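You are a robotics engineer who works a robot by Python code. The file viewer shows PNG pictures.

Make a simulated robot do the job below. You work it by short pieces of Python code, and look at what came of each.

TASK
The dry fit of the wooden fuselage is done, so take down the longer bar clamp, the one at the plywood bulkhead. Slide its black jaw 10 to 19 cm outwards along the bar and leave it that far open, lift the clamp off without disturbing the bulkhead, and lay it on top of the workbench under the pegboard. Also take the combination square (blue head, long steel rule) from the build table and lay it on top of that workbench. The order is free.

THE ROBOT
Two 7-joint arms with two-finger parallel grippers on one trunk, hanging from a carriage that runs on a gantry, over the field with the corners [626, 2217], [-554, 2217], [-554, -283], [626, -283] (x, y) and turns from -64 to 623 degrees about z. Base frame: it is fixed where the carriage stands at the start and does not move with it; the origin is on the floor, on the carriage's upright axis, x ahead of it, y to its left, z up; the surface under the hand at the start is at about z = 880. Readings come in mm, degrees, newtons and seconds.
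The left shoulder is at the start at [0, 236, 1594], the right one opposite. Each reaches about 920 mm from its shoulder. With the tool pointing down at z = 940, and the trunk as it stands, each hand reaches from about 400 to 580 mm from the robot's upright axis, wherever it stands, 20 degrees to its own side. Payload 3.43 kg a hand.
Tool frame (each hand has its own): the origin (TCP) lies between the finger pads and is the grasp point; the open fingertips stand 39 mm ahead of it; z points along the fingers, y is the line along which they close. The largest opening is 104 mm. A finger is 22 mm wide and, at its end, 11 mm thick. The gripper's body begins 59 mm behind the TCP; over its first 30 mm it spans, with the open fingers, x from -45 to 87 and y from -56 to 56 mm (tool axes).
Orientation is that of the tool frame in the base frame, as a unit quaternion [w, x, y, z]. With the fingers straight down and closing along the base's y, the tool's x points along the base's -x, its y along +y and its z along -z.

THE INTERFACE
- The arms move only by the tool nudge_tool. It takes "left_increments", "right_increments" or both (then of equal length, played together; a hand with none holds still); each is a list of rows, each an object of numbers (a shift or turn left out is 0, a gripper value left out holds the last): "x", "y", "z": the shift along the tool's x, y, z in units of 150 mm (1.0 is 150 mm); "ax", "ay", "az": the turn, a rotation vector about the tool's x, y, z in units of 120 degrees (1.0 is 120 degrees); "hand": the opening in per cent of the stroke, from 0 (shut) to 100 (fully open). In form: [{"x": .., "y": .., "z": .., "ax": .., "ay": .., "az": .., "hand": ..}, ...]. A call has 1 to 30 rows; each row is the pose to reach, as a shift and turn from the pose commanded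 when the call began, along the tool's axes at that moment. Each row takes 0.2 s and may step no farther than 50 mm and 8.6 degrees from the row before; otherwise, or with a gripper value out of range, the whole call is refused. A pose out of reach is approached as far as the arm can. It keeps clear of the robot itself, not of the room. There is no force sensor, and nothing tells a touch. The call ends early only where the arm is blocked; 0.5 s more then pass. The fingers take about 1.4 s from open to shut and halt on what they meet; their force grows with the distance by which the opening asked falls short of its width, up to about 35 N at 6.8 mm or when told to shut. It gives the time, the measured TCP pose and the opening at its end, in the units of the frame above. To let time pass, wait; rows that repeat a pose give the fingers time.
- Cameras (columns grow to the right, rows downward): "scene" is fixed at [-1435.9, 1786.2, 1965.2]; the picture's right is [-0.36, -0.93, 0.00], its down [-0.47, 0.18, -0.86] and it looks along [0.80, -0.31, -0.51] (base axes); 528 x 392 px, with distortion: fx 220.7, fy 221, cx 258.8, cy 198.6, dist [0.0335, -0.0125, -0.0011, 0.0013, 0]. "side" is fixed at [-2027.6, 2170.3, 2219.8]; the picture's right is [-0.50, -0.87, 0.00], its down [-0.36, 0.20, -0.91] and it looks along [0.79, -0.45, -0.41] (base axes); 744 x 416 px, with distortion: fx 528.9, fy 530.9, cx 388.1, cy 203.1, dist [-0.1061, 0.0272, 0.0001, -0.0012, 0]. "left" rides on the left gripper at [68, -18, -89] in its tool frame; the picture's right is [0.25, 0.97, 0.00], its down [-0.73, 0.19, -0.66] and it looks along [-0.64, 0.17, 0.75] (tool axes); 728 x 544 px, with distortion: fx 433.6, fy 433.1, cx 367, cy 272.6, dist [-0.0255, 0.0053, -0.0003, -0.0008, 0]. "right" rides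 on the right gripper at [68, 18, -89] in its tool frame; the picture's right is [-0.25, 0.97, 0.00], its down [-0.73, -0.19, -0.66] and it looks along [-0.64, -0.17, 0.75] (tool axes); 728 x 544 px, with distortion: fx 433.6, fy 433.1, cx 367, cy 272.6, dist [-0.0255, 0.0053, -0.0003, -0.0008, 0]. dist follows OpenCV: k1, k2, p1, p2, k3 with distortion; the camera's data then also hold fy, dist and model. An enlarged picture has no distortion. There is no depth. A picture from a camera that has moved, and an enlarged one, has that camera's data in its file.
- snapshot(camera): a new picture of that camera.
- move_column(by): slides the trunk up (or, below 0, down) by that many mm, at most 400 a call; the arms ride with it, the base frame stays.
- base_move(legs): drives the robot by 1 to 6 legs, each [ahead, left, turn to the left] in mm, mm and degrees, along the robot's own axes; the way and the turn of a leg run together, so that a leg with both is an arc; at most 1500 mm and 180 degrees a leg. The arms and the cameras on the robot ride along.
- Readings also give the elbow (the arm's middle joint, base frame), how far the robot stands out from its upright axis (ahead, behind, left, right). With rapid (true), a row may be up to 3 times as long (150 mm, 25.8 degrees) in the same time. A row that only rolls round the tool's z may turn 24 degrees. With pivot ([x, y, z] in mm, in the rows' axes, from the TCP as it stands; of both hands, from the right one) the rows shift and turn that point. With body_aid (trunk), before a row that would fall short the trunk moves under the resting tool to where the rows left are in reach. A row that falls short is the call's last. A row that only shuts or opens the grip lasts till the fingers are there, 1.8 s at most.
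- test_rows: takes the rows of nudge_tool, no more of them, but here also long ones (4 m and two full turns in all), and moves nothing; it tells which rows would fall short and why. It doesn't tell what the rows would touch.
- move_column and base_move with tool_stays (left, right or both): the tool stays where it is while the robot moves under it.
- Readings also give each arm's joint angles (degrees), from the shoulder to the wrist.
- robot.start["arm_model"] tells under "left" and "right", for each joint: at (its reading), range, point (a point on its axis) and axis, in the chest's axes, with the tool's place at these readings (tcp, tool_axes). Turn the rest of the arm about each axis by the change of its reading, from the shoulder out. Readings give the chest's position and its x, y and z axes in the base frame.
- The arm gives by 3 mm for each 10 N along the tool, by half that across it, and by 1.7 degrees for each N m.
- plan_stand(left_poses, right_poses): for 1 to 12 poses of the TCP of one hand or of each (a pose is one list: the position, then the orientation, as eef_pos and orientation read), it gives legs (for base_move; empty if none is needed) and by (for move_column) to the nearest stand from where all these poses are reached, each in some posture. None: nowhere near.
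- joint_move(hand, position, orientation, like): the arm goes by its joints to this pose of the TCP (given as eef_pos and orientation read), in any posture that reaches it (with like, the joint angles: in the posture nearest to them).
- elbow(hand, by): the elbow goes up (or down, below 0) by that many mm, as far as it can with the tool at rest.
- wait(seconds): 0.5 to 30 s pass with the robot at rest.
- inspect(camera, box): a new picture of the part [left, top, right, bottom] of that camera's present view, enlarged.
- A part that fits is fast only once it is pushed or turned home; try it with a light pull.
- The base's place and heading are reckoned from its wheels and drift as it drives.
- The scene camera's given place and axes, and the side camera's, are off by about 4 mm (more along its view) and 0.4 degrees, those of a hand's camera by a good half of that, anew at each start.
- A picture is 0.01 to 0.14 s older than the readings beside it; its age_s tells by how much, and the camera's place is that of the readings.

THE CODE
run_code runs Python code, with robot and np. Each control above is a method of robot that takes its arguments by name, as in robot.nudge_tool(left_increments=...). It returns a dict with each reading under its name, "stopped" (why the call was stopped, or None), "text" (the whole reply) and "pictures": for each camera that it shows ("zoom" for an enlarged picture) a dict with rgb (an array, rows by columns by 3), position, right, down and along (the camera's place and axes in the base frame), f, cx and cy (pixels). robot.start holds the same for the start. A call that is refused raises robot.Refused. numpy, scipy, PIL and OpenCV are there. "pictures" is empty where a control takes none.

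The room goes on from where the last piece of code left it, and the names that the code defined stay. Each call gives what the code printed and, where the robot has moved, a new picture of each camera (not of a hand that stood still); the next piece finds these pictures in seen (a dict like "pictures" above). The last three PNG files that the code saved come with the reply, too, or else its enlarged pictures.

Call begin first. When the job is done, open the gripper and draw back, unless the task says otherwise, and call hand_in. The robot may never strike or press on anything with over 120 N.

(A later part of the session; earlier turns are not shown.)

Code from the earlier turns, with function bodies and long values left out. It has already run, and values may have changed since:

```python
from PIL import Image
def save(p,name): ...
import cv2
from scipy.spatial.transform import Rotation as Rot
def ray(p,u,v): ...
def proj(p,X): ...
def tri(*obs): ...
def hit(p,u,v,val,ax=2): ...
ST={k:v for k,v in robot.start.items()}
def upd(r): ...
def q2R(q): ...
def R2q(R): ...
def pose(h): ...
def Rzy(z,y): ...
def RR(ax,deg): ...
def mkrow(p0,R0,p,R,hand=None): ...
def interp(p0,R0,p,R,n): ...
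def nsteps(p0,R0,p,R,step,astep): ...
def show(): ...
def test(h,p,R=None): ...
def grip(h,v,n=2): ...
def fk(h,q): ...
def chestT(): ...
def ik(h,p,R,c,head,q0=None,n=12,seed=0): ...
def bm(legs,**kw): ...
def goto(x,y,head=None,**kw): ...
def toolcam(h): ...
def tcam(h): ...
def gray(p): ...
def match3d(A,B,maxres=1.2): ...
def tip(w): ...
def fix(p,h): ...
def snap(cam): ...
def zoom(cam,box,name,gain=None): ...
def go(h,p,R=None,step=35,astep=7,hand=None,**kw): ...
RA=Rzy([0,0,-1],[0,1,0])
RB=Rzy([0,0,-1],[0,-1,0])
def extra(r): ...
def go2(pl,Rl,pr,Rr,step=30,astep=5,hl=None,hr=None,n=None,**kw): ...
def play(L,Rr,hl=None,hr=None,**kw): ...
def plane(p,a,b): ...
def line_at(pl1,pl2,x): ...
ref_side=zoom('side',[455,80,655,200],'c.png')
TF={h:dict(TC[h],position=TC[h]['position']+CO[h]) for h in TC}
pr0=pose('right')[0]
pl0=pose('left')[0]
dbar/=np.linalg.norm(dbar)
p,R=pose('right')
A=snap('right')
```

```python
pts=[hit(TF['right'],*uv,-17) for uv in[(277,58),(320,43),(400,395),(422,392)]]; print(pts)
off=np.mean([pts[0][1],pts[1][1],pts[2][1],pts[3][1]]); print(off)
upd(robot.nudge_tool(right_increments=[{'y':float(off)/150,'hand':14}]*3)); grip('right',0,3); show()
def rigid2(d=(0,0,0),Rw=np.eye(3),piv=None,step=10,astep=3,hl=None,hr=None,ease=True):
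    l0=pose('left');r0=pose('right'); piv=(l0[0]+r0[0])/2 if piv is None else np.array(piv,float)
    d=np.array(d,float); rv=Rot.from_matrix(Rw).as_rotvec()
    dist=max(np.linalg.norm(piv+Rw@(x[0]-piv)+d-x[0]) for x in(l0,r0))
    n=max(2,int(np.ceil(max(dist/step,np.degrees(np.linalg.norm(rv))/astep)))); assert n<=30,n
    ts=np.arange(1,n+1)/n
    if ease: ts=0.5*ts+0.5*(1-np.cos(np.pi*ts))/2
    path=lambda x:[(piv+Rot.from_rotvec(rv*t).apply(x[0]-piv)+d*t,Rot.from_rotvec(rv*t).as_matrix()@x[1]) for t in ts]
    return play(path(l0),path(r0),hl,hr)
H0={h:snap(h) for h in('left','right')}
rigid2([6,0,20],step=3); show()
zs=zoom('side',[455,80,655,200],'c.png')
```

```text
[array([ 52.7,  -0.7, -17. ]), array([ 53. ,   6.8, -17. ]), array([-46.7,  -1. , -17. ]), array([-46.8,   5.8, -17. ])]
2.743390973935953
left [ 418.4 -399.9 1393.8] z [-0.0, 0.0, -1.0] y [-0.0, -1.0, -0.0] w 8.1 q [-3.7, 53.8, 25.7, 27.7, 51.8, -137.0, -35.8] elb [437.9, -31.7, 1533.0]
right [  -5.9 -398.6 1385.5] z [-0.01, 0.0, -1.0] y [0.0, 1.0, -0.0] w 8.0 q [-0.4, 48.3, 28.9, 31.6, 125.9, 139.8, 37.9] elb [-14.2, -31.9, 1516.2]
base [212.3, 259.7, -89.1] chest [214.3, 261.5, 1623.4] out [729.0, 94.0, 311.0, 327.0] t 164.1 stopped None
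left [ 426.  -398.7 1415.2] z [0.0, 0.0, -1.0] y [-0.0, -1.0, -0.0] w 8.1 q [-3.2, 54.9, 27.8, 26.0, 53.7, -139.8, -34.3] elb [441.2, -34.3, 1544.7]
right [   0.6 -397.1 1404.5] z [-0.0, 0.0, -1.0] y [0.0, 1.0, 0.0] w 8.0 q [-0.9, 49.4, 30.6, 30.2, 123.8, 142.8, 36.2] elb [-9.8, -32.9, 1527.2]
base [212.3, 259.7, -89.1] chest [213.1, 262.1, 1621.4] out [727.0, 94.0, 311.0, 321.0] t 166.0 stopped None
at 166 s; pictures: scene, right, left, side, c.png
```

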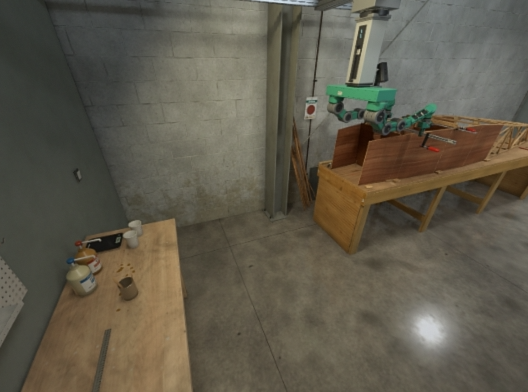

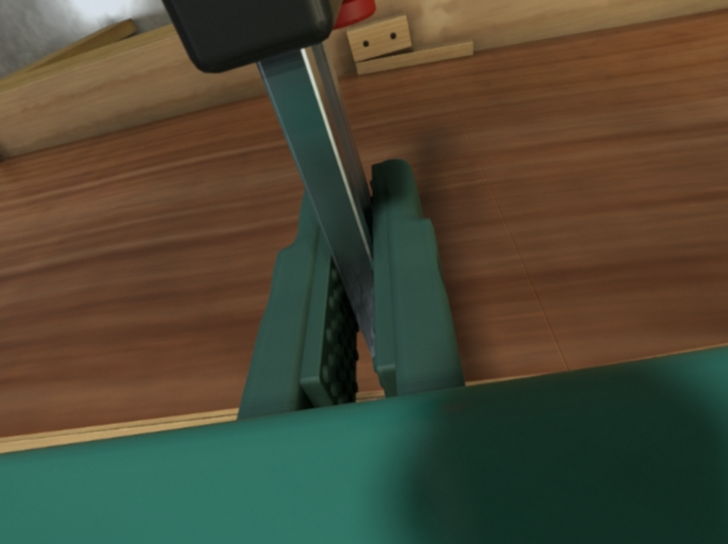

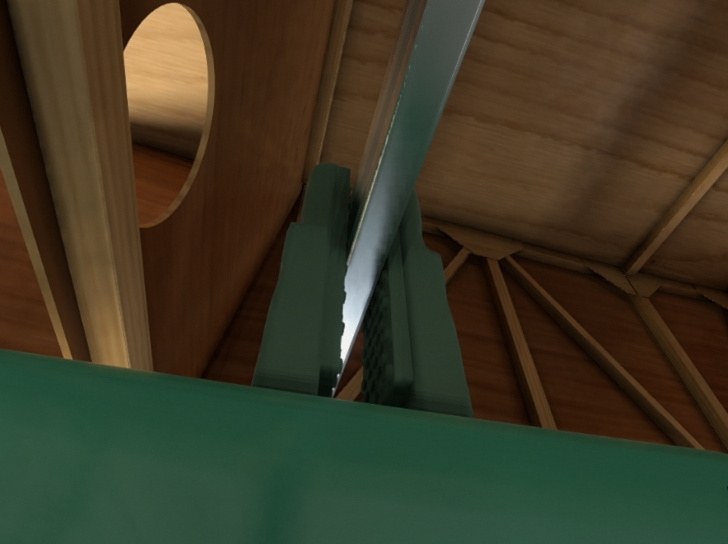

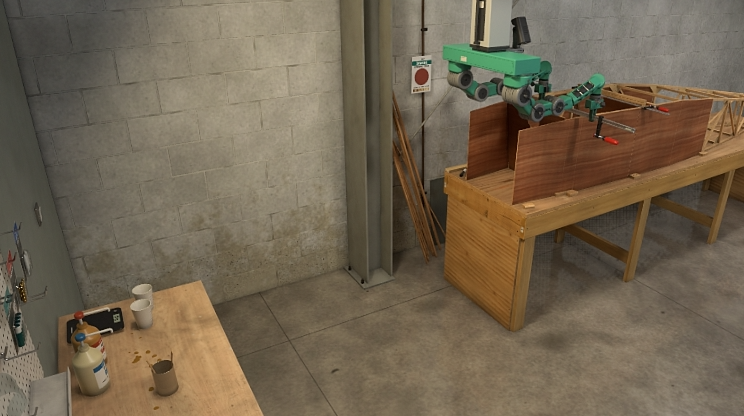

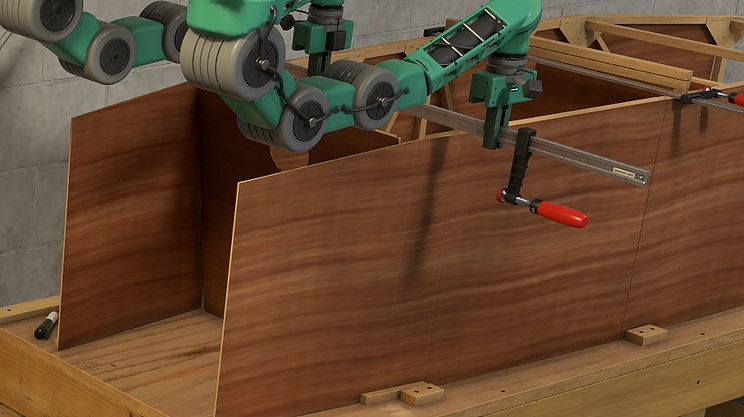

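```python
H1={h:snap(h) for h in('left','right')}
r=upd(robot.wait(seconds=2))
H2={h:snap(h) for h in('left','right')}
zs2=zoom('side',[455,80,655,200],'c.png')
def sbs(ims,name):
    Image.fromarray(np.hstack([np.asarray(i).astype(np.uint8) for i in ims])).save(name)
gm=lambda a:255*(np.asarray(a)/255.)**0.6
sbs([gm(H0['left']['rgb'][:400,:400]),gm(H1['left']['rgb'][:400,:400]),gm(H2['left']['rgb'][:400,:400])],'a.png')
big=lambda a:cv2.resize(gm(a).astype(np.uint8),None,fx=1.6,fy=1.6)
sbs([big(ref_side['rgb'][60:340,40:460]),big(zs2['rgb'][60:340,40:460])],'b.png')
```

```text
at 168 s; pictures: scene, side, c.png, a.png, b.png
```

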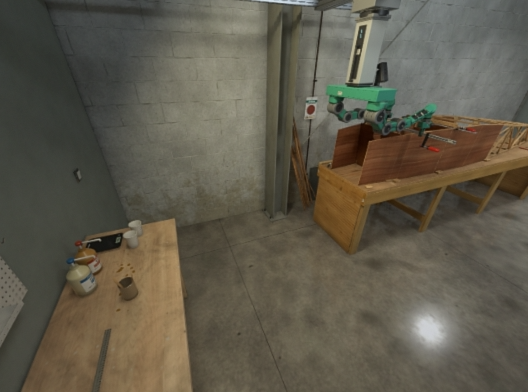

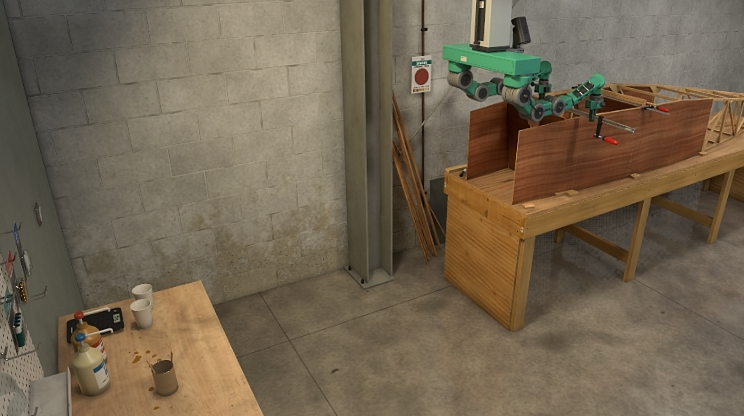

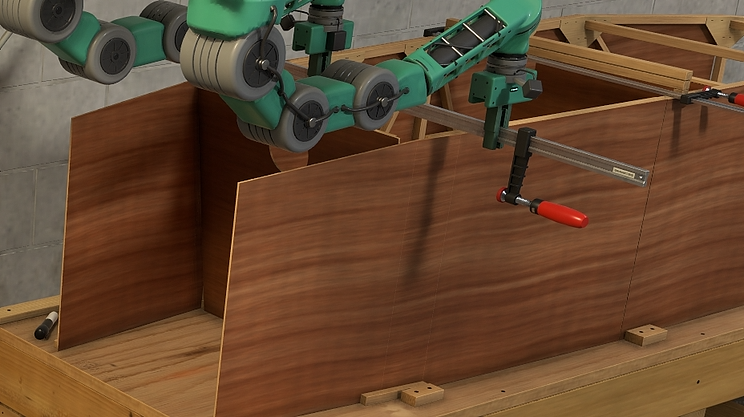

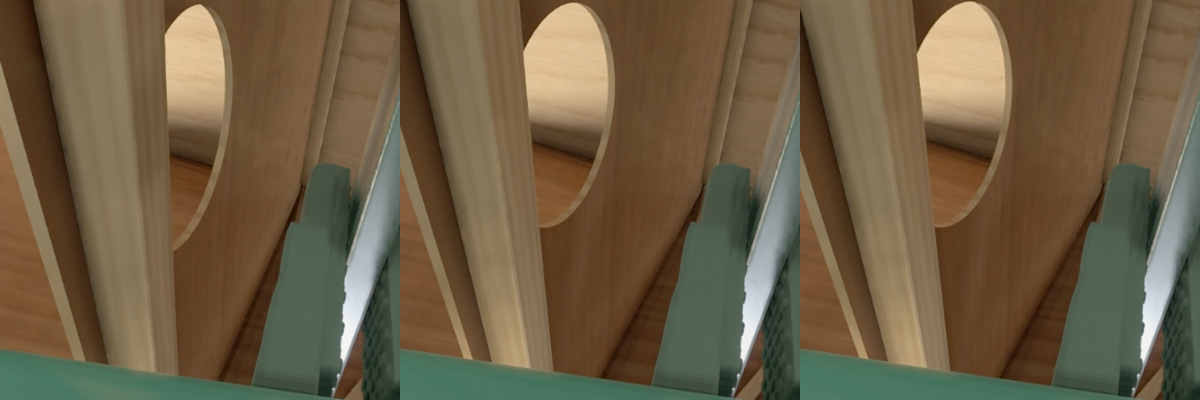

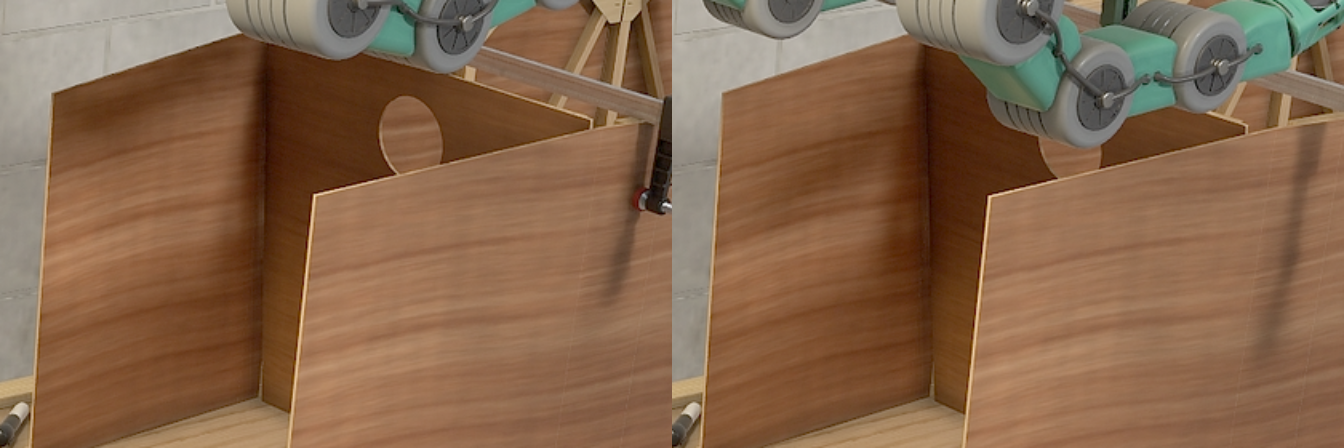

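```python
print('before top',hit(ref_side,205,88,647,0),'bottom',hit(ref_side,203,309,647,0))
print('now top',hit(zs2,194,88,647,0),'bottom',hit(zs2,202,309,647,0))
def edge_y(p,row=30,rng=(60,200),z=1340):
    g=cv2.GaussianBlur(np.asarray(p['rgb']).astype(float).sum(2),(0,0),1.2)[row-3:row+4].mean(0)
    return g
def bshift(a,b):
    ga=gray(a)[0:330,0:140].astype(np.float32); gb=gray(b)[0:330,0:140].astype(np.float32)
    w=np.eye(2,3,dtype=np.float32)
    cc,w=cv2.findTransformECC(ga,gb,w,cv2.MOTION_TRANSLATION,(3,100,1e-5),None,5); return np.round(w[:,2].astype(float),2).tolist()
print('H1->H2',bshift(H1['left'],H2['left']))
prev=H2['left']
for i in range(3):
    r=upd(robot.wait(seconds=1)); cur=snap('left'); print(ST['time_s'],bshift(prev,cur),ST['left_eef_pos']); prev=cur
for nm,p in(('H0',H0['left']),('now',cur)): save(p,'a.png' if nm=='H0' else 'b.png')
```

```text
before top [ 647.  -322.2 1367.2] bottom [ 647.  -376.9  882.2]
now top [ 647.  -292.8 1370.8] bottom [ 647.  -374.   882.7]
H1->H2 [-5.81, -0.05]
169.0 [-0.04, 0.04] [426.1, -398.9, 1414.8]
170.0 [-0.06, 0.06] [426.1, -398.9, 1414.8]
171.0 [-0.03, 0.0] [426.1, -398.9, 1414.8]
at 171 s; pictures: scene, side, a.png, b.png
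```

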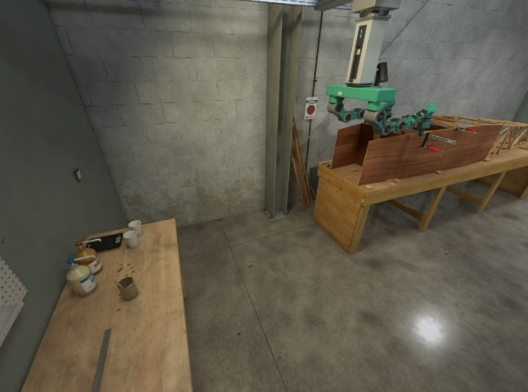

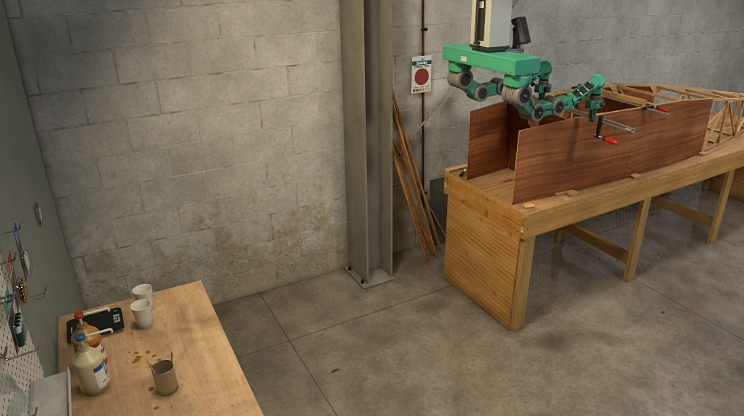

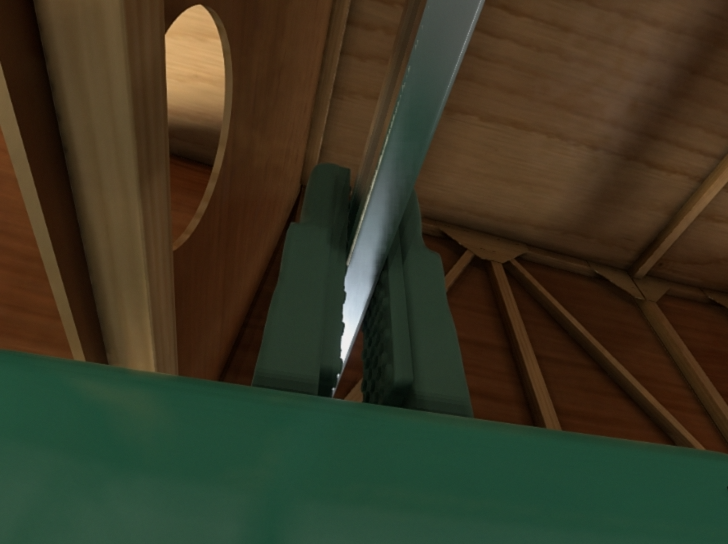

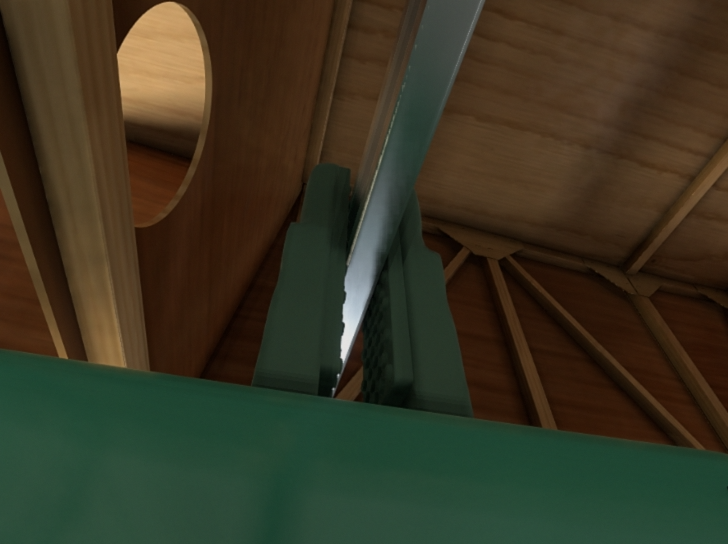

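```python
rigid2([50,0,25],step=6); rigid2([0,0,95],step=8); show()
zs3=zoom('side',[455,60,655,200],'c.png')
```

```text
left [ 474.1 -399.  1535.7] z [-0.0, 0.0, -1.0] y [-0.0, -1.0, -0.0] w 8.1 q [1.0, 71.6, 27.3, 15.0, 62.9, -151.2, -29.3] elb [461.0, -39.3, 1634.4]
right [  49.3 -397.9 1527.9] z [-0.0, 0.0, -1.0] y [0.0, 1.0, 0.0] w 8.0 q [-5.2, 66.6, 32.3, 15.8, 115.4, 152.9, 31.9] elb [11.2, -45.6, 1620.3]
base [212.3, 259.7, -89.1] chest [213.0, 262.1, 1621.8] out [728.0, 94.0, 344.0, 313.0] t 177.3 stopped None
at 177 s; pictures: scene, right, left, side, c.png
```

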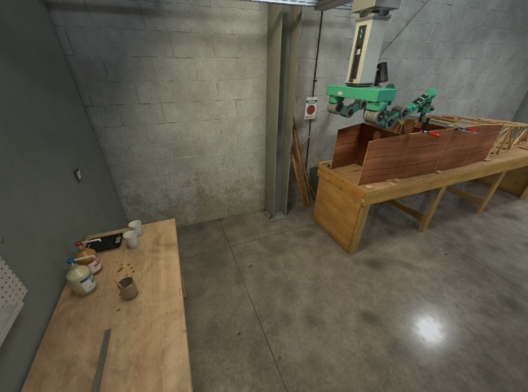

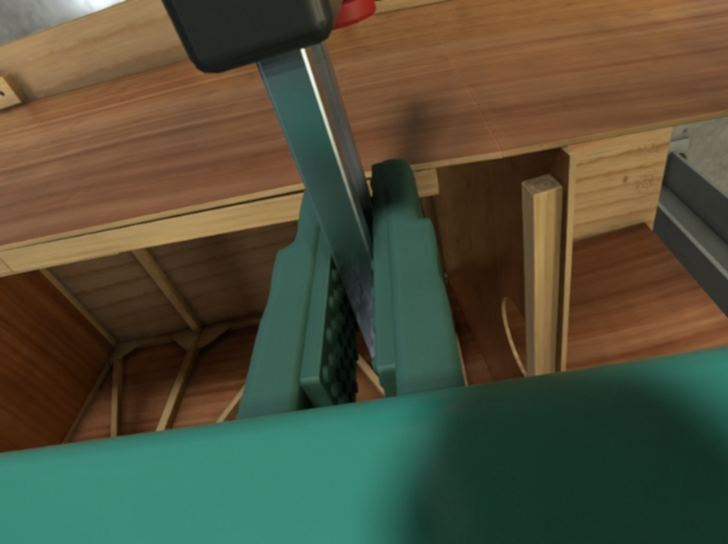

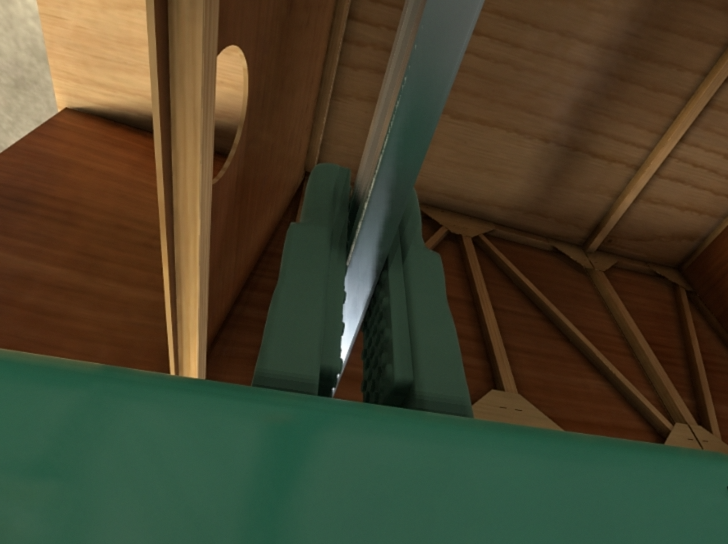

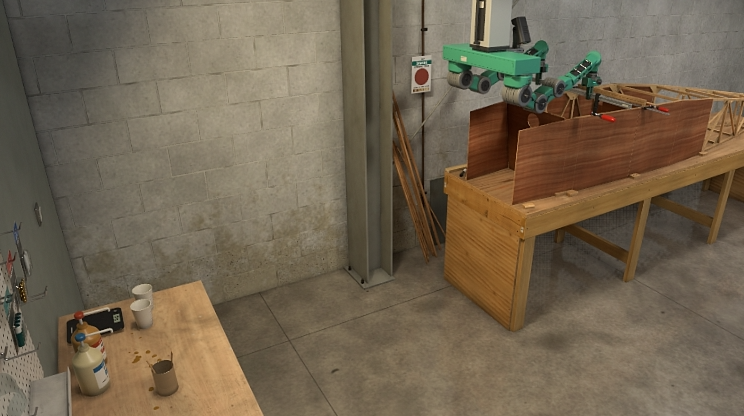

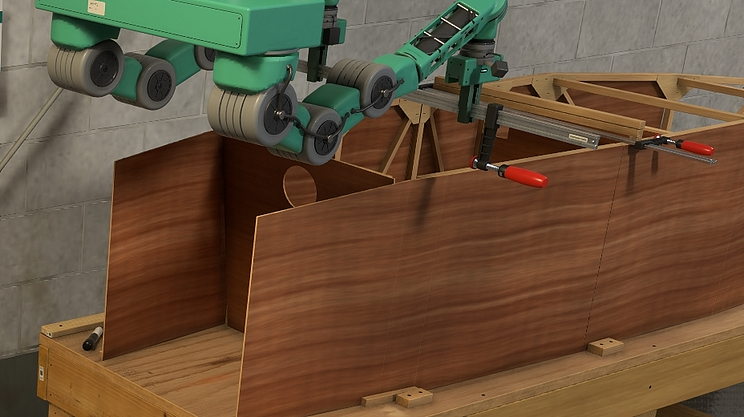

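```python
bm([[-480,0,0]]); 
zs4=zoom('side',[455,80,655,200],'c.png')
goto(-200,1000); bm([[0,0,90]]); bm([[0,0,float(90-ST['robot x, y, heading'][2])]]); show()
```

```text
[[-480, 0, 0]] -> [202.6, 731.1, -88.7] None []
[[-277.96470814327535, -396.3957505155974, 0]] -> [-186.8, 995.9, -88.9] None []
[[0, 0, 90]] -> [-184.7, 997.0, 2.4] None []
[[0, 0, 87.6]] -> [-183.4, 997.4, 89.4] None []
left [-423.5 1667.3 1536.8] z [-0.0, -0.01, -1.0] y [0.04, 1.0, -0.01] w 8.1 q [1.0, 72.2, 26.3, 15.2, 62.6, -150.9, -29.8] elb [-422.4, 1310.3, 1631.8]
right [  -0.3 1651.6 1525.5] z [0.0, -0.0, -1.0] y [-0.04, -1.0, 0.0] w 8.0 q [-5.1, 66.1, 32.6, 16.1, 115.5, 153.0, 32.1] elb [27.4, 1296.9, 1617.5]
base [-183.4, 997.4, 89.4] chest [-185.7, 997.2, 1621.2] out [729.0, 94.0, 344.0, 313.0] t 191.1 stopped None
at 191 s; pictures: scene, right, left, side, c.png
```

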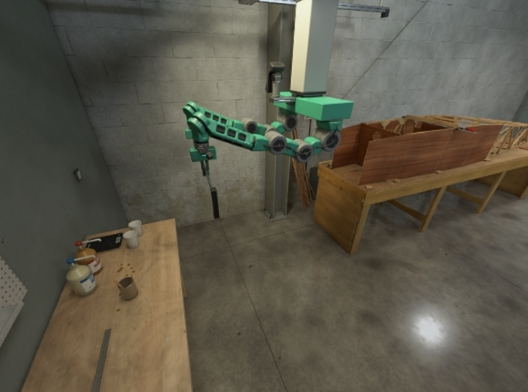

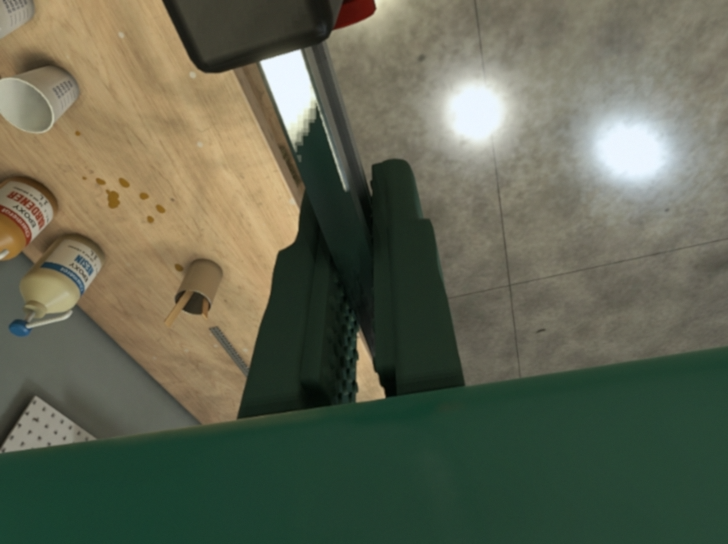

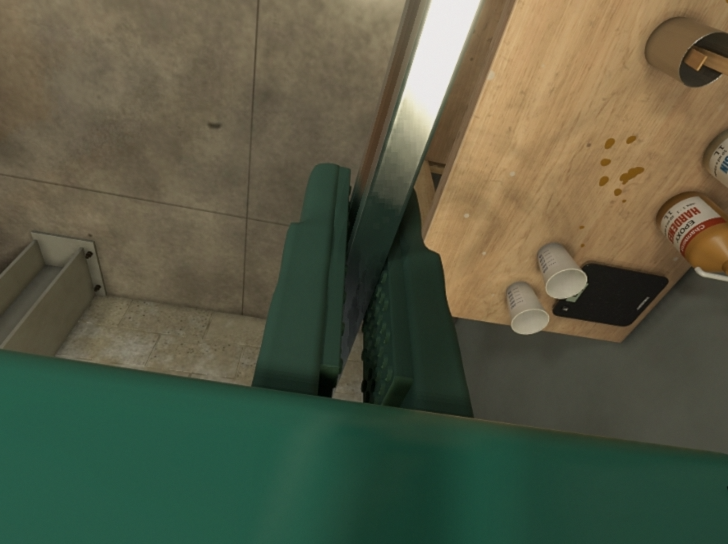

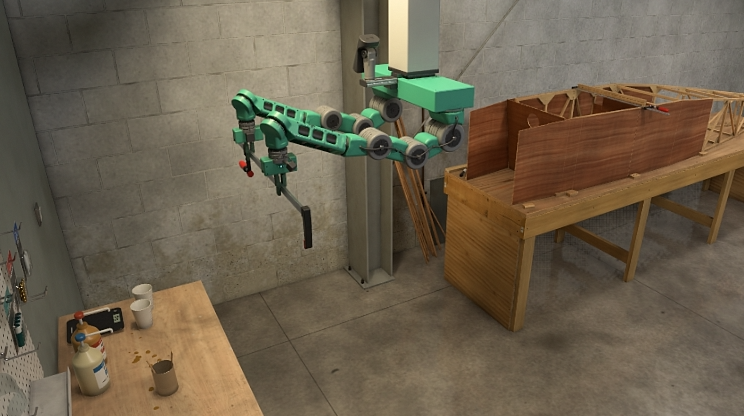

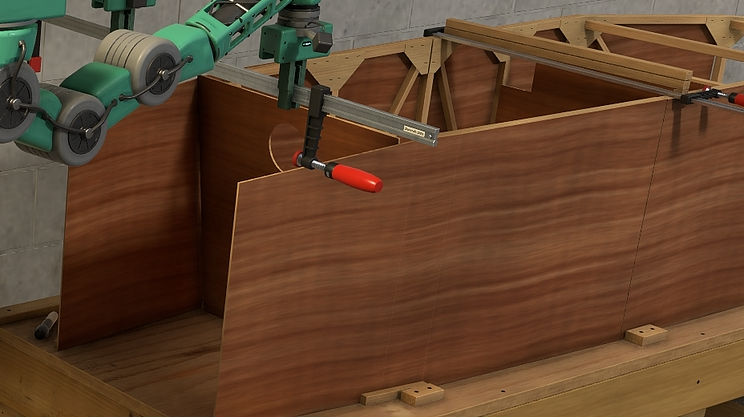

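```python
T1={h:snap(h) for h in('left','right')}
for uv in[(517,0),(470,115),(423,240)]: print('edge L',hit(T1['left'],*uv,880))
for uv in[(232,72),(295,200)]: print('edge R',hit(T1['right'],*uv,880))
print('cup',hit(T1['left'],672,45,880),hit(T1['right'],205,276,880),'rule end',hit(T1['right'],213,328,884))
zf=zoom('side',[200,130,360,260],'a.png',0.7)
zg=zoom('scene',[170,120,260,230],'b.png',0.7)
```

```text
edge L [-430.3 1895.1  880. ]
edge L [-251.4 1889.8  880. ]
edge L [  25.8 1890.7  880. ]
edge R [ -71.4 1900.7  880. ]
edge R [-323.7 1897.2  880. ]
cup [-429.4 2161.7  880. ] [-449.5 2172.4  880. ] rule end [-608.5 2242.4  884. ]
at 191 s; pictures: a.png, b.png
```

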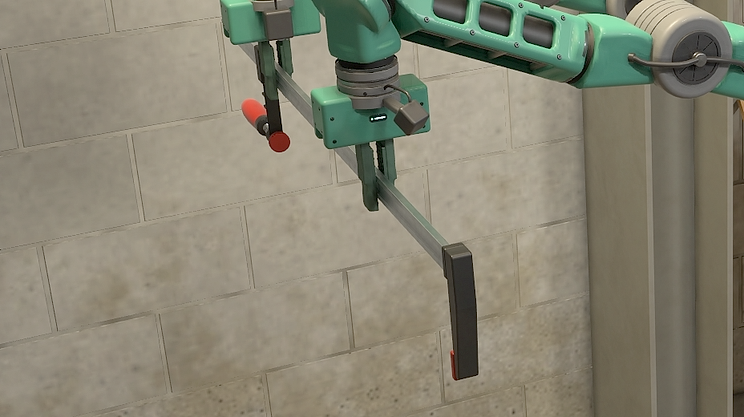

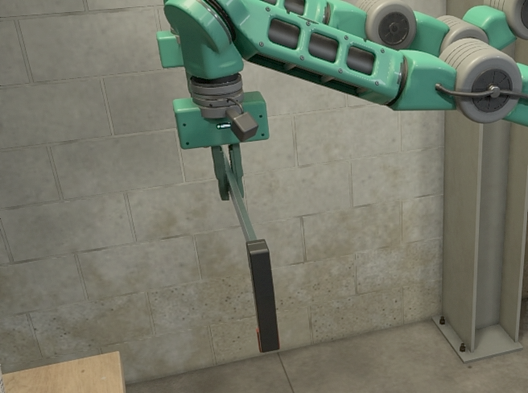

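```python
xf=-687
print('fixed top',hit(zf,461,255,xf,0),'bottom',hit(zf,468,378,xf,0))
print('fixed top',hit(zg,260,250,xf,0),'bottom',hit(zg,270,351,xf,0))
print('left tip',hit(zf,371,210,-434,0),'right tip',hit(zf,269,92,-11,0),'pad',hit(zf,280,141,27,0),hit(zf,280,152,27,0))
print('pad from ref',hit(ref_side,443,186,-401,1),'jaw bottom',hit(ref_side,450,194,-401,1),'jaw top',hit(ref_side,463,121,-401,1),'handle',hit(ref_side,500,203,-401,1),hit(ref_side,500,213,-401,1),'bar end',hit(ref_side,650,183,-401,1),hit(ref_side,649,197,-401,1))
RL=RB@np.eye(3); RL=RR('z',180)@RB; RRt=RR('z',180)@RA
for cy,cz in((1330,1250),(1300,1150),(1350,1350),(1280,1250)):
    c=[-550,cy,cz]; print('--',c)
    for h,R0,px,q0 in(('left',RL,-800,ST['left_joint angles']),('right',RRt,-375,ST['right_joint angles'])):
        q=q0
        for nm,p,R in(('stand',[px,1945,1000],R0),('45',[px,1870,1040],RR('x',45)@R0),('horiz back',[px,1880,1000],RR('x',90)@R0),('horiz',[px,1930,1000],RR('x',90)@R0),('flat',[px,2050,910],R0)):
            o=ik(h,p,R,c,90,q0=q,n=1)
            if o: q=o[0][0]; print(h,nm,q,'elb',o[0][1][3])
            else: print(h,nm,None)
```

```text
fixed top [-687.  1676.6 1564.5] bottom [-687.  1678.1 1435.2]
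fixed top [-687.  1675.3 1568.2] bottom [-687.  1677.3 1438. ]
left tip [-434.  1679.7 1515.6] right tip [ -11.  1666.4 1515.6] pad [  27.  1650.1 1433.8] [  27.  1651.7 1418.8]
pad from ref [  92.4 -401.  1294. ] jaw bottom [  74.4 -401.  1283.7] jaw top [  71.  -401.  1418.5] handle [ -34.4 -401.  1295.8] [ -37.8 -401.  1278.5] bar end [-309.8 -401.  1402.5] [-313.  -401.  1380.1]
-- [-550, 1330, 1250]
left stand [   1.3   40.3   19.1   57.7   70.7 -160.2  -20.6] elb [-792.  1592.7 1076.5]
left 45 [   2.1   -7.4   34.8  105.4   35.3 -106.4  -57.7] elb [-789.1 1416.7  963.4]
left horiz back [  2.4 -31.   33.3 100.8  14.4 -15.4 -96.4] elb [-784.2 1290.5  951.4]
left horiz [  2.1 -20.1  30.8  93.2  12.8 -16.2 -94.4] elb [-786.3 1341.1  946.2]
left flat None
right stand [ -5.7  41.   18.8  56.9 110.5 158.9  26.1] elb [-340.2 1593.4 1078.9]
right 45 [ -8.9  -6.5  34.5 104.7 139.8 106.7  62.6] elb [-328.2 1419.6  964.2]
right horiz back [-10.3 -29.9  33.  100.1 136.7  19.3 122.3] elb [-308.  1296.4  950.4]
right horiz [ -9.  -19.2  30.5  92.5 141.8  19.1 117.5] elb [-316.6 1345.5  946.1]
right flat None
-- [-550, 1300, 1150]
left stand [   1.3   53.3   30.    34.5   73.4 -163.   -17.9] elb [-792.4 1594.5 1071.9]
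left 45 [   1.9   11.7   33.2  100.5   45.2 -124.9  -47.3] elb [-791.8 1473.2  903.5]
left horiz back [  2.2 -20.8  34.7 105.   13.2 -33.6 -85.4] elb [-786.6 1317.9  850.9]
left horiz [  1.9 -10.1  31.9  96.6  12.5 -32.9 -85.2] elb [-788.2 1366.3  854.6]
left flat None
right stand [ -5.4  54.7  27.5  35.6 106.6 163.   22. ] elb [-342.1 1596.  1071.9]
right 45 [ -8.3  12.3  32.9  99.7 130.3 124.8  51.1] elb [-339.4 1474.1  904.8]
right horiz back [ -9.5 -19.7  34.4 104.2 152.   35.1  97.6] elb [-317.8 1322.4  850.8]
right horiz [ -8.3  -9.3  31.6  95.8 154.1  34.   96.4] elb [-324.3 1369.6  855.1]
right flat None
-- [-550, 1350, 1350]
left stand [   1.4   29.4   19.6   59.4   53.2 -139.   -38.2] elb [-791.3 1575.9 1131.3]
left 45 [  2.2 -20.7  34.3 104.   26.7 -86.3 -66.9] elb [-786.6 1367.5 1050.5]
left horiz back [  2.6 -33.   30.   91.  -52.3   3.8 -39.6] elb [-783.3 1290.9 1051. ]
left horiz [  2.2 -22.6  27.7  84.  -70.    2.7 -21.4] elb [-785.5 1339.8 1043.1]
left flat None
right stand [ -5.8  30.1  19.3  58.6 127.3 138.3  43.1] elb [-337.4 1577.3 1133.5]
right 45 [ -9.4 -19.7  34.1 103.2 147.7  86.9  73.3] elb [-317.7 1372.  1050.4]
right horiz back [-10.9 -18.5   3.8 105.7  92.5  12.7 171. ] elb [-303.5 1295.1 1030.6]
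right horiz [ -9.5 -14.5  13.3  92.3  93.4  11.  171. ] elb [-313.  1343.5 1030.9]
right flat None
-- [-550, 1280, 1250]
left stand [   1.2   54.7   13.3   40.4   53.3 -139.1  -38. ] elb [-792.2 1575.9 1131. ]
left 45 [   1.8    2.2   31.8   96.5   33.6 -103.3  -59.1] elb [-790.  1407.8  975.5]
left horiz back [  2.1 -20.1  30.8  93.2  12.8 -16.2 -94.4] elb [-786.3 1291.1  946.2]
left horiz [  1.9  -9.4  28.   84.8  11.9 -15.6 -93.8] elb [-787.9 1340.7  949.2]
left flat None
right stand [ -5.2  55.7  12.9  39.2 127.5 138.   42.8] elb [-341.3 1576.6 1134.8]
right 45 [ -7.9   3.   31.6  95.7 142.  103.4  63.7] elb [-332.2 1409.9  976.7]
right horiz back [ -9.  -19.2  30.5  92.5 141.8  19.1 117.5] elb [-316.6 1295.5  946.1]
right horiz [ -8.   -8.6  27.8  84.1 144.3  17.9 115.8] elb [-323.1 1344.   949.7]
right flat None
at 191 s; pictures: none, as the robot has not moved
```

```python
l,r_=pose('left')[0],pose('right')[0]
yaw=np.degrees(np.arctan2(r_[1]-l[1],r_[0]-l[0])); print(yaw)
rigid2([0,-15,-140],RR('z',-yaw)@RR('y',-2.0),step=8); show()
r=upd(robot.move_column(by=-290))
goto(-552,1200); show()
l=pose('left')[0]; goto(-552,ST['robot x, y, heading'][1]+1975-l[1]); show()
```

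```text
-2.1246016138514094
left [-423.6 1645.5 1387.5] z [0.03, -0.0, -1.0] y [0.0, 1.0, -0.0] w 8.1 q [1.7, 44.4, 34.9, 30.6, 57.7, -142.2, -34.8] elb [-424.6, 1281.9, 1509.6]
right [   1.1 1644.4 1391.9] z [0.04, -0.0, -1.0] y [-0.0, -1.0, 0.0] w 8.0 q [-5.8, 47.7, 31.4, 30.6, 122.6, 141.7, 39.3] elb [25.6, 1279.0, 1516.1]
base [-183.4, 997.4, 89.4] chest [-185.6, 996.4, 1618.2] out [712.0, 94.0, 347.0, 314.0] t 195.3 stopped None
[[198.72899168820467, 370.7013728900792, 0]] -> [-550.4, 1198.0, 89.4] None []
left [-793.2 1841.6 1098.4] z [0.03, 0.0, -1.0] y [-0.01, 1.0, -0.0] w 8.1 q [1.7, 44.5, 32.3, 33.5, 58.0, -142.7, -34.3] elb [-794.6, 1477.9, 1220.5]
right [-367.8 1843.3 1103.1] z [0.04, 0.0, -1.0] y [0.01, -1.0, 0.0] w 8.0 q [-5.8, 47.3, 30.4, 31.7, 122.9, 141.3, 39.6] elb [-342.6, 1479.7, 1228.1]
base [-550.4, 1198.0, 89.4] chest [-549.4, 1196.0, 1333.6] out [711.0, 94.0, 346.0, 314.0] t 202.3 stopped None
[[133.3759307387734, 2.996848272092007, 0]] -> [-549.3, 1327.5, 89.6] None []
left [-794.3 1975.  1098.9] z [0.03, 0.0, -1.0] y [-0.01, 1.0, -0.0] w 8.1 q [1.7, 44.4, 32.4, 33.6, 58.0, -142.8, -34.3] elb [-790.9, 1612.2, 1218.1]
right [-369.3 1976.8 1102.5] z [0.03, 0.0, -1.0] y [0.01, -1.0, -0.0] w 8.0 q [-5.8, 47.3, 30.4, 31.8, 123.0, 141.2, 39.6] elb [-341.5, 1612.5, 1226.3]
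base [-549.3, 1327.5, 89.6] chest [-550.7, 1328.4, 1334.5] out [711.0, 94.0, 346.0, 314.0] t 203.9 stopped None
at 204 s; pictures: scene, right, left, side
```

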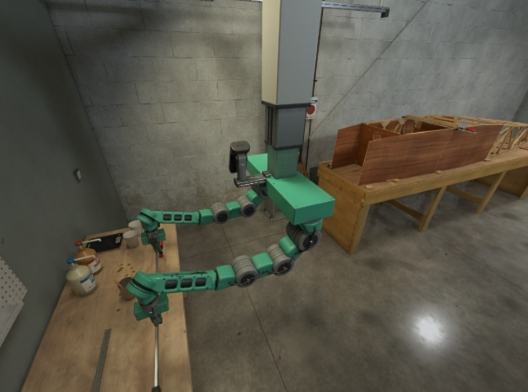

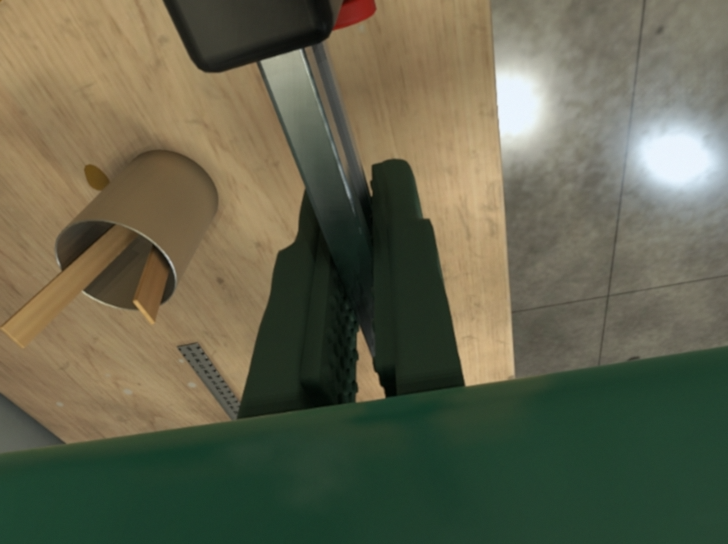

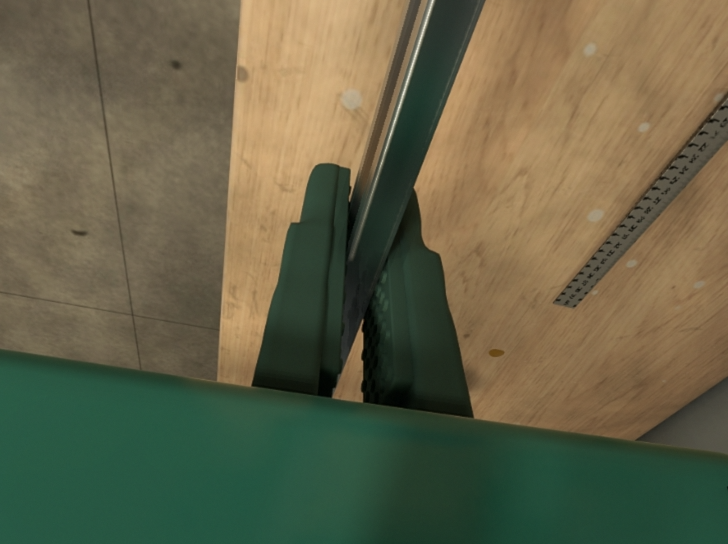

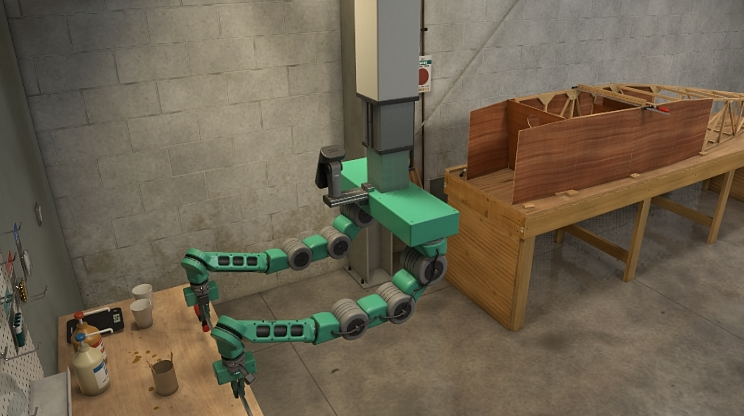

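```python
T2={h:snap(h) for h in('left','right')}
print('edge',[hit(T2['left'],*uv,880) for uv in[(240,0),(219,380)]],[hit(T2['right'],*uv,880) for uv in[(491,0),(514,375)]])
print('cup base',hit(T2['right'],218,200,880),hit(T2['right'],160,150,880))
r=upd(robot.move_column(by=-95)); show()
za_=zoom('side',[170,300,250,380],'a.png',0.7)
zb_=zoom('scene',[135,225,195,295],'b.png',0.7)
```

```text
edge [array([-791.1, 1896.6,  880. ]), array([-362.5, 1898.3,  880. ])] [array([-359.9, 1895. ,  880. ]), array([-748.1, 1896.4,  880. ])]
cup base [-449.9 2128.   880. ] [-398.1 2151.9  880. ]
left [-795.7 1974.6 1003.9] z [0.03, 0.0, -1.0] y [-0.01, 1.0, -0.0] w 8.1 q [1.6, 44.2, 31.9, 34.2, 58.1, -142.9, -34.1] elb [-791.8, 1612.3, 1122.0]
right [-369.5 1976.6 1007.4] z [0.03, 0.0, -1.0] y [0.01, -1.0, -0.0] w 8.0 q [-5.8, 47.3, 30.1, 32.0, 123.2, 141.0, 39.7] elb [-342.1, 1613.0, 1130.6]
base [-549.7, 1331.5, 89.5] chest [-549.7, 1328.6, 1240.6] out [711.0, 94.0, 346.0, 314.0] t 205.7 stopped None
at 206 s; pictures: scene, right, left, side, a.png, b.png
```

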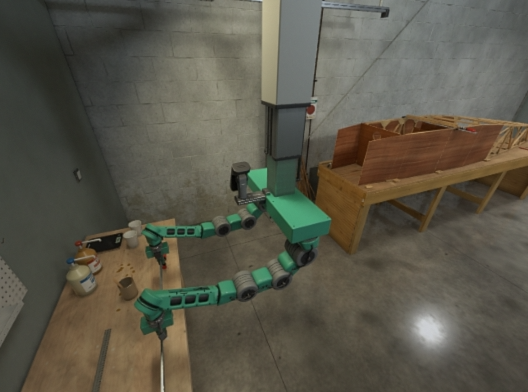

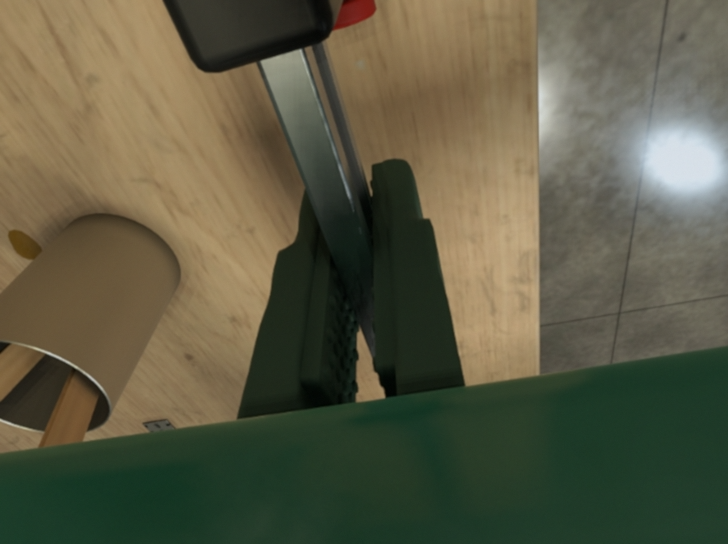

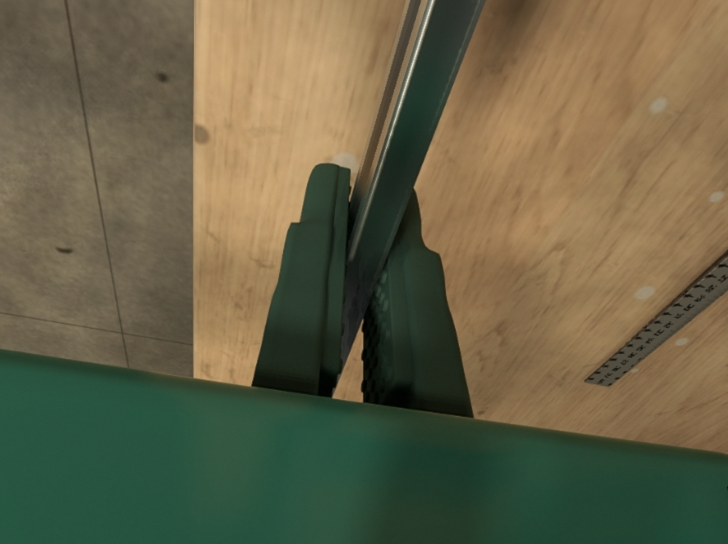

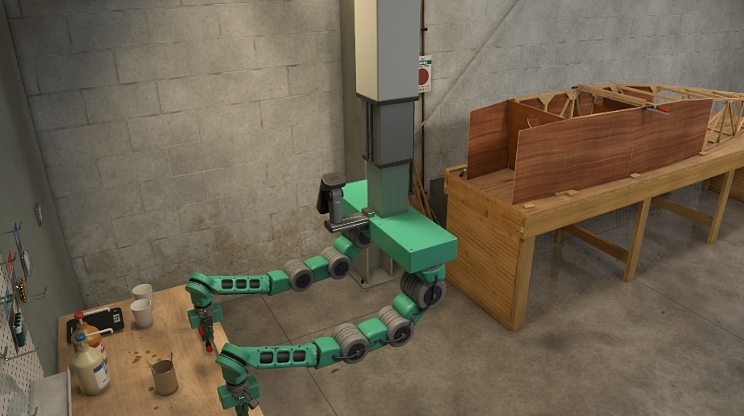

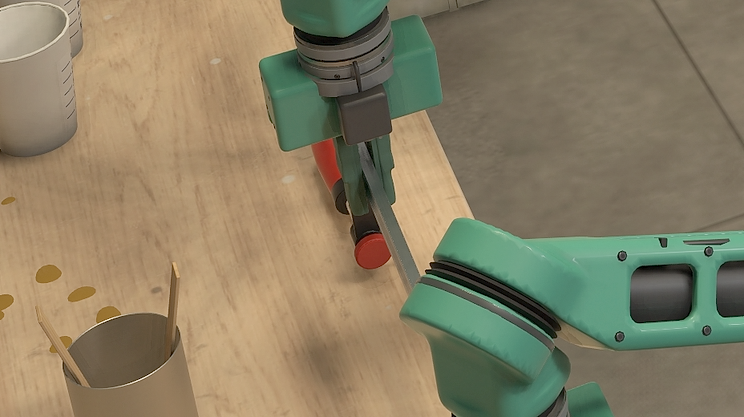

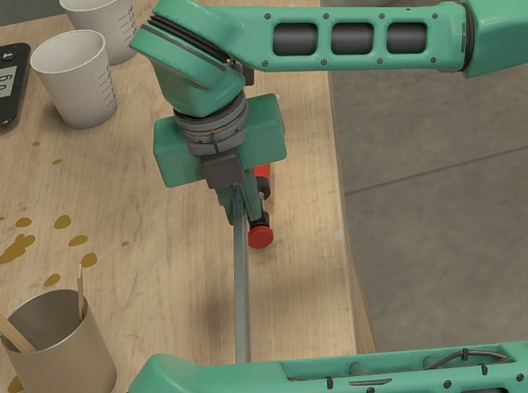

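```python
z0=[pose('left')[0][2],pose('right')[0][2]]; tot=0
for d in (8,3,3,3,3):
    rigid2([0,0,-d],step=2,ease=False); tot+=d
    print(tot,[round(z0[i]-pose(h)[0][2],1) for i,h in enumerate(('left','right'))],[np.round(pose(h)[1][:,2],3).tolist() for h in('left','right')])
show()
za_=zoom('side',[180,315,240,365],'a.png',0.7)
```

```text
8 [np.float64(7.4), np.float64(8.3)] [[0.03, 0.0, -1.0], [0.034, 0.002, -0.999]]
11 [np.float64(10.7), np.float64(11.7)] [[0.032, 0.0, -0.999], [0.038, 0.0, -0.999]]
14 [np.float64(11.7), np.float64(13.9)] [[0.026, 0.0, -1.0], [0.028, 0.002, -1.0]]
17 [np.float64(10.7), np.float64(16.1)] [[0.024, 0.0, -1.0], [0.028, 0.0, -1.0]]
20 [np.float64(12.5), np.float64(17.9)] [[0.026, 0.002, -1.0], [0.028, 0.0, -1.0]]
left [-795.4 1976.7  991.4] z [0.03, 0.0, -1.0] y [-0.01, 1.0, 0.0] w 8.1 q [1.4, 43.9, 30.4, 35.0, 55.8, -140.6, -35.9] elb [-787.8, 1607.4, 1117.8]
right [-370.  1979.5  989.5] z [0.03, 0.0, -1.0] y [0.01, -1.0, 0.0] w 8.0 q [-5.6, 46.5, 28.2, 33.4, 125.4, 138.5, 41.6] elb [-340.7, 1609.9, 1126.0]
base [-549.7, 1331.4, 89.5] chest [-551.5, 1328.7, 1243.0] out [712.0, 94.0, 345.0, 313.0] t 210.1 stopped None
at 210 s; pictures: scene, right, left, side, a.png
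```

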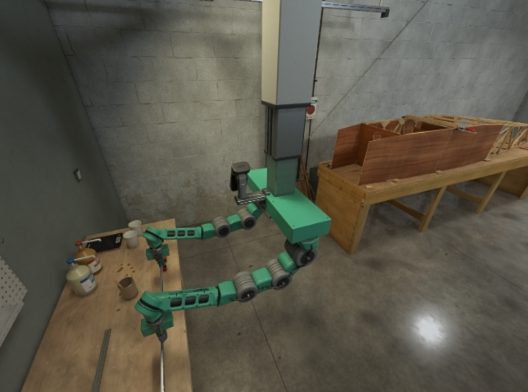

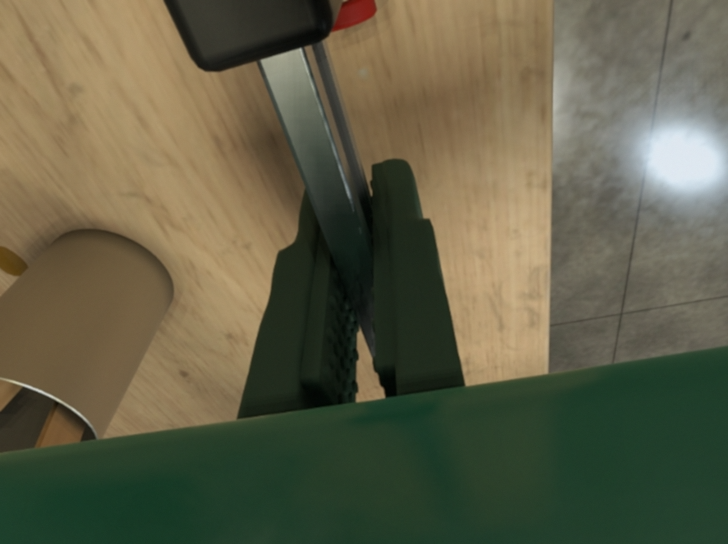

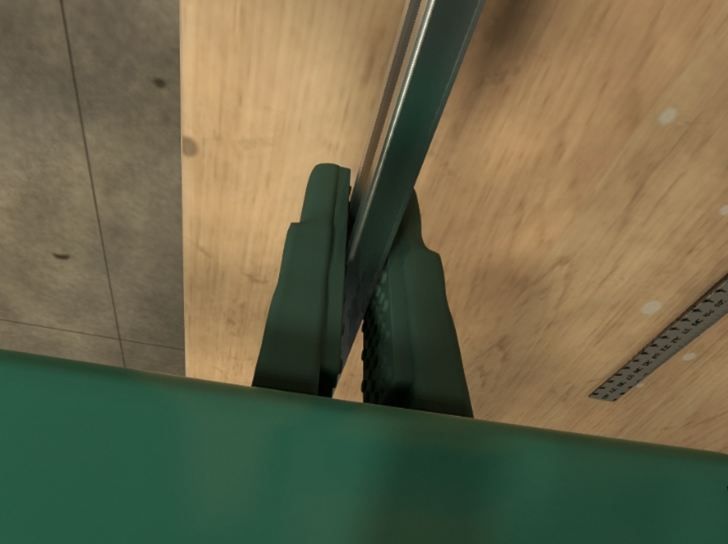

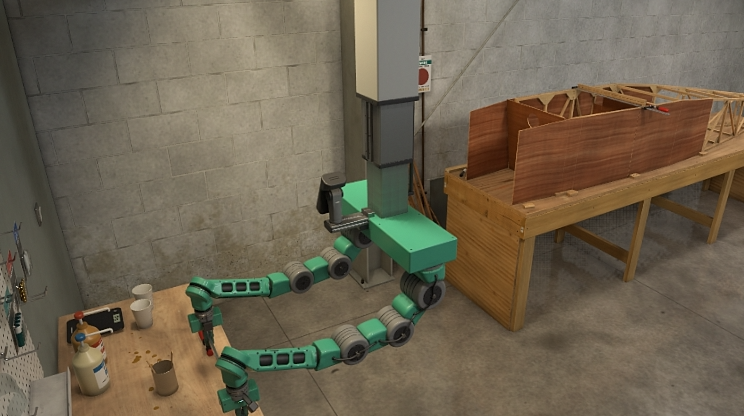

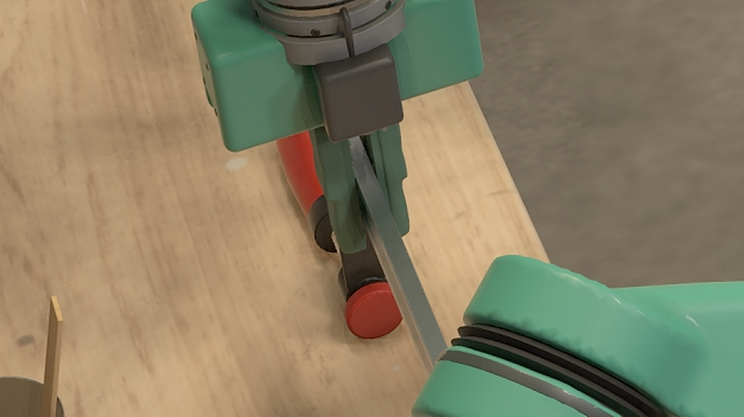

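```python
for dl,dr in((-3,2),(0,2)):
    upd(robot.nudge_tool(left_increments=[{'z':dl/150/2},{'z':dl/150}],right_increments=[{'z':dr/150/2},{'z':dr/150}]))
    print([round(float(z0[i]-pose(h)[0][2]),1) for i,h in enumerate(('left','right'))])
show()
za_=zoom('side',[180,315,240,365],'a.png',0.7)
```

```text
[12.5, 17.3]
[10.8, 16.9]
left [-793.5 1977.3  993.1] z [0.03, 0.0, -1.0] y [-0.01, 1.0, -0.0] w 8.1 q [1.5, 43.8, 30.5, 35.0, 55.9, -140.7, -35.7] elb [-787.8, 1607.4, 1117.8]
right [-369.2 1979.8  990.5] z [0.03, 0.0, -1.0] y [0.01, -1.0, 0.0] w 8.0 q [-5.7, 46.8, 27.9, 33.4, 125.6, 138.3, 41.7] elb [-340.7, 1609.9, 1126.0]
base [-549.7, 1331.5, 89.5] chest [-549.5, 1330.1, 1241.0] out [714.0, 94.0, 345.0, 314.0] t 211.5 stopped None
at 212 s; pictures: scene, side, a.png
```

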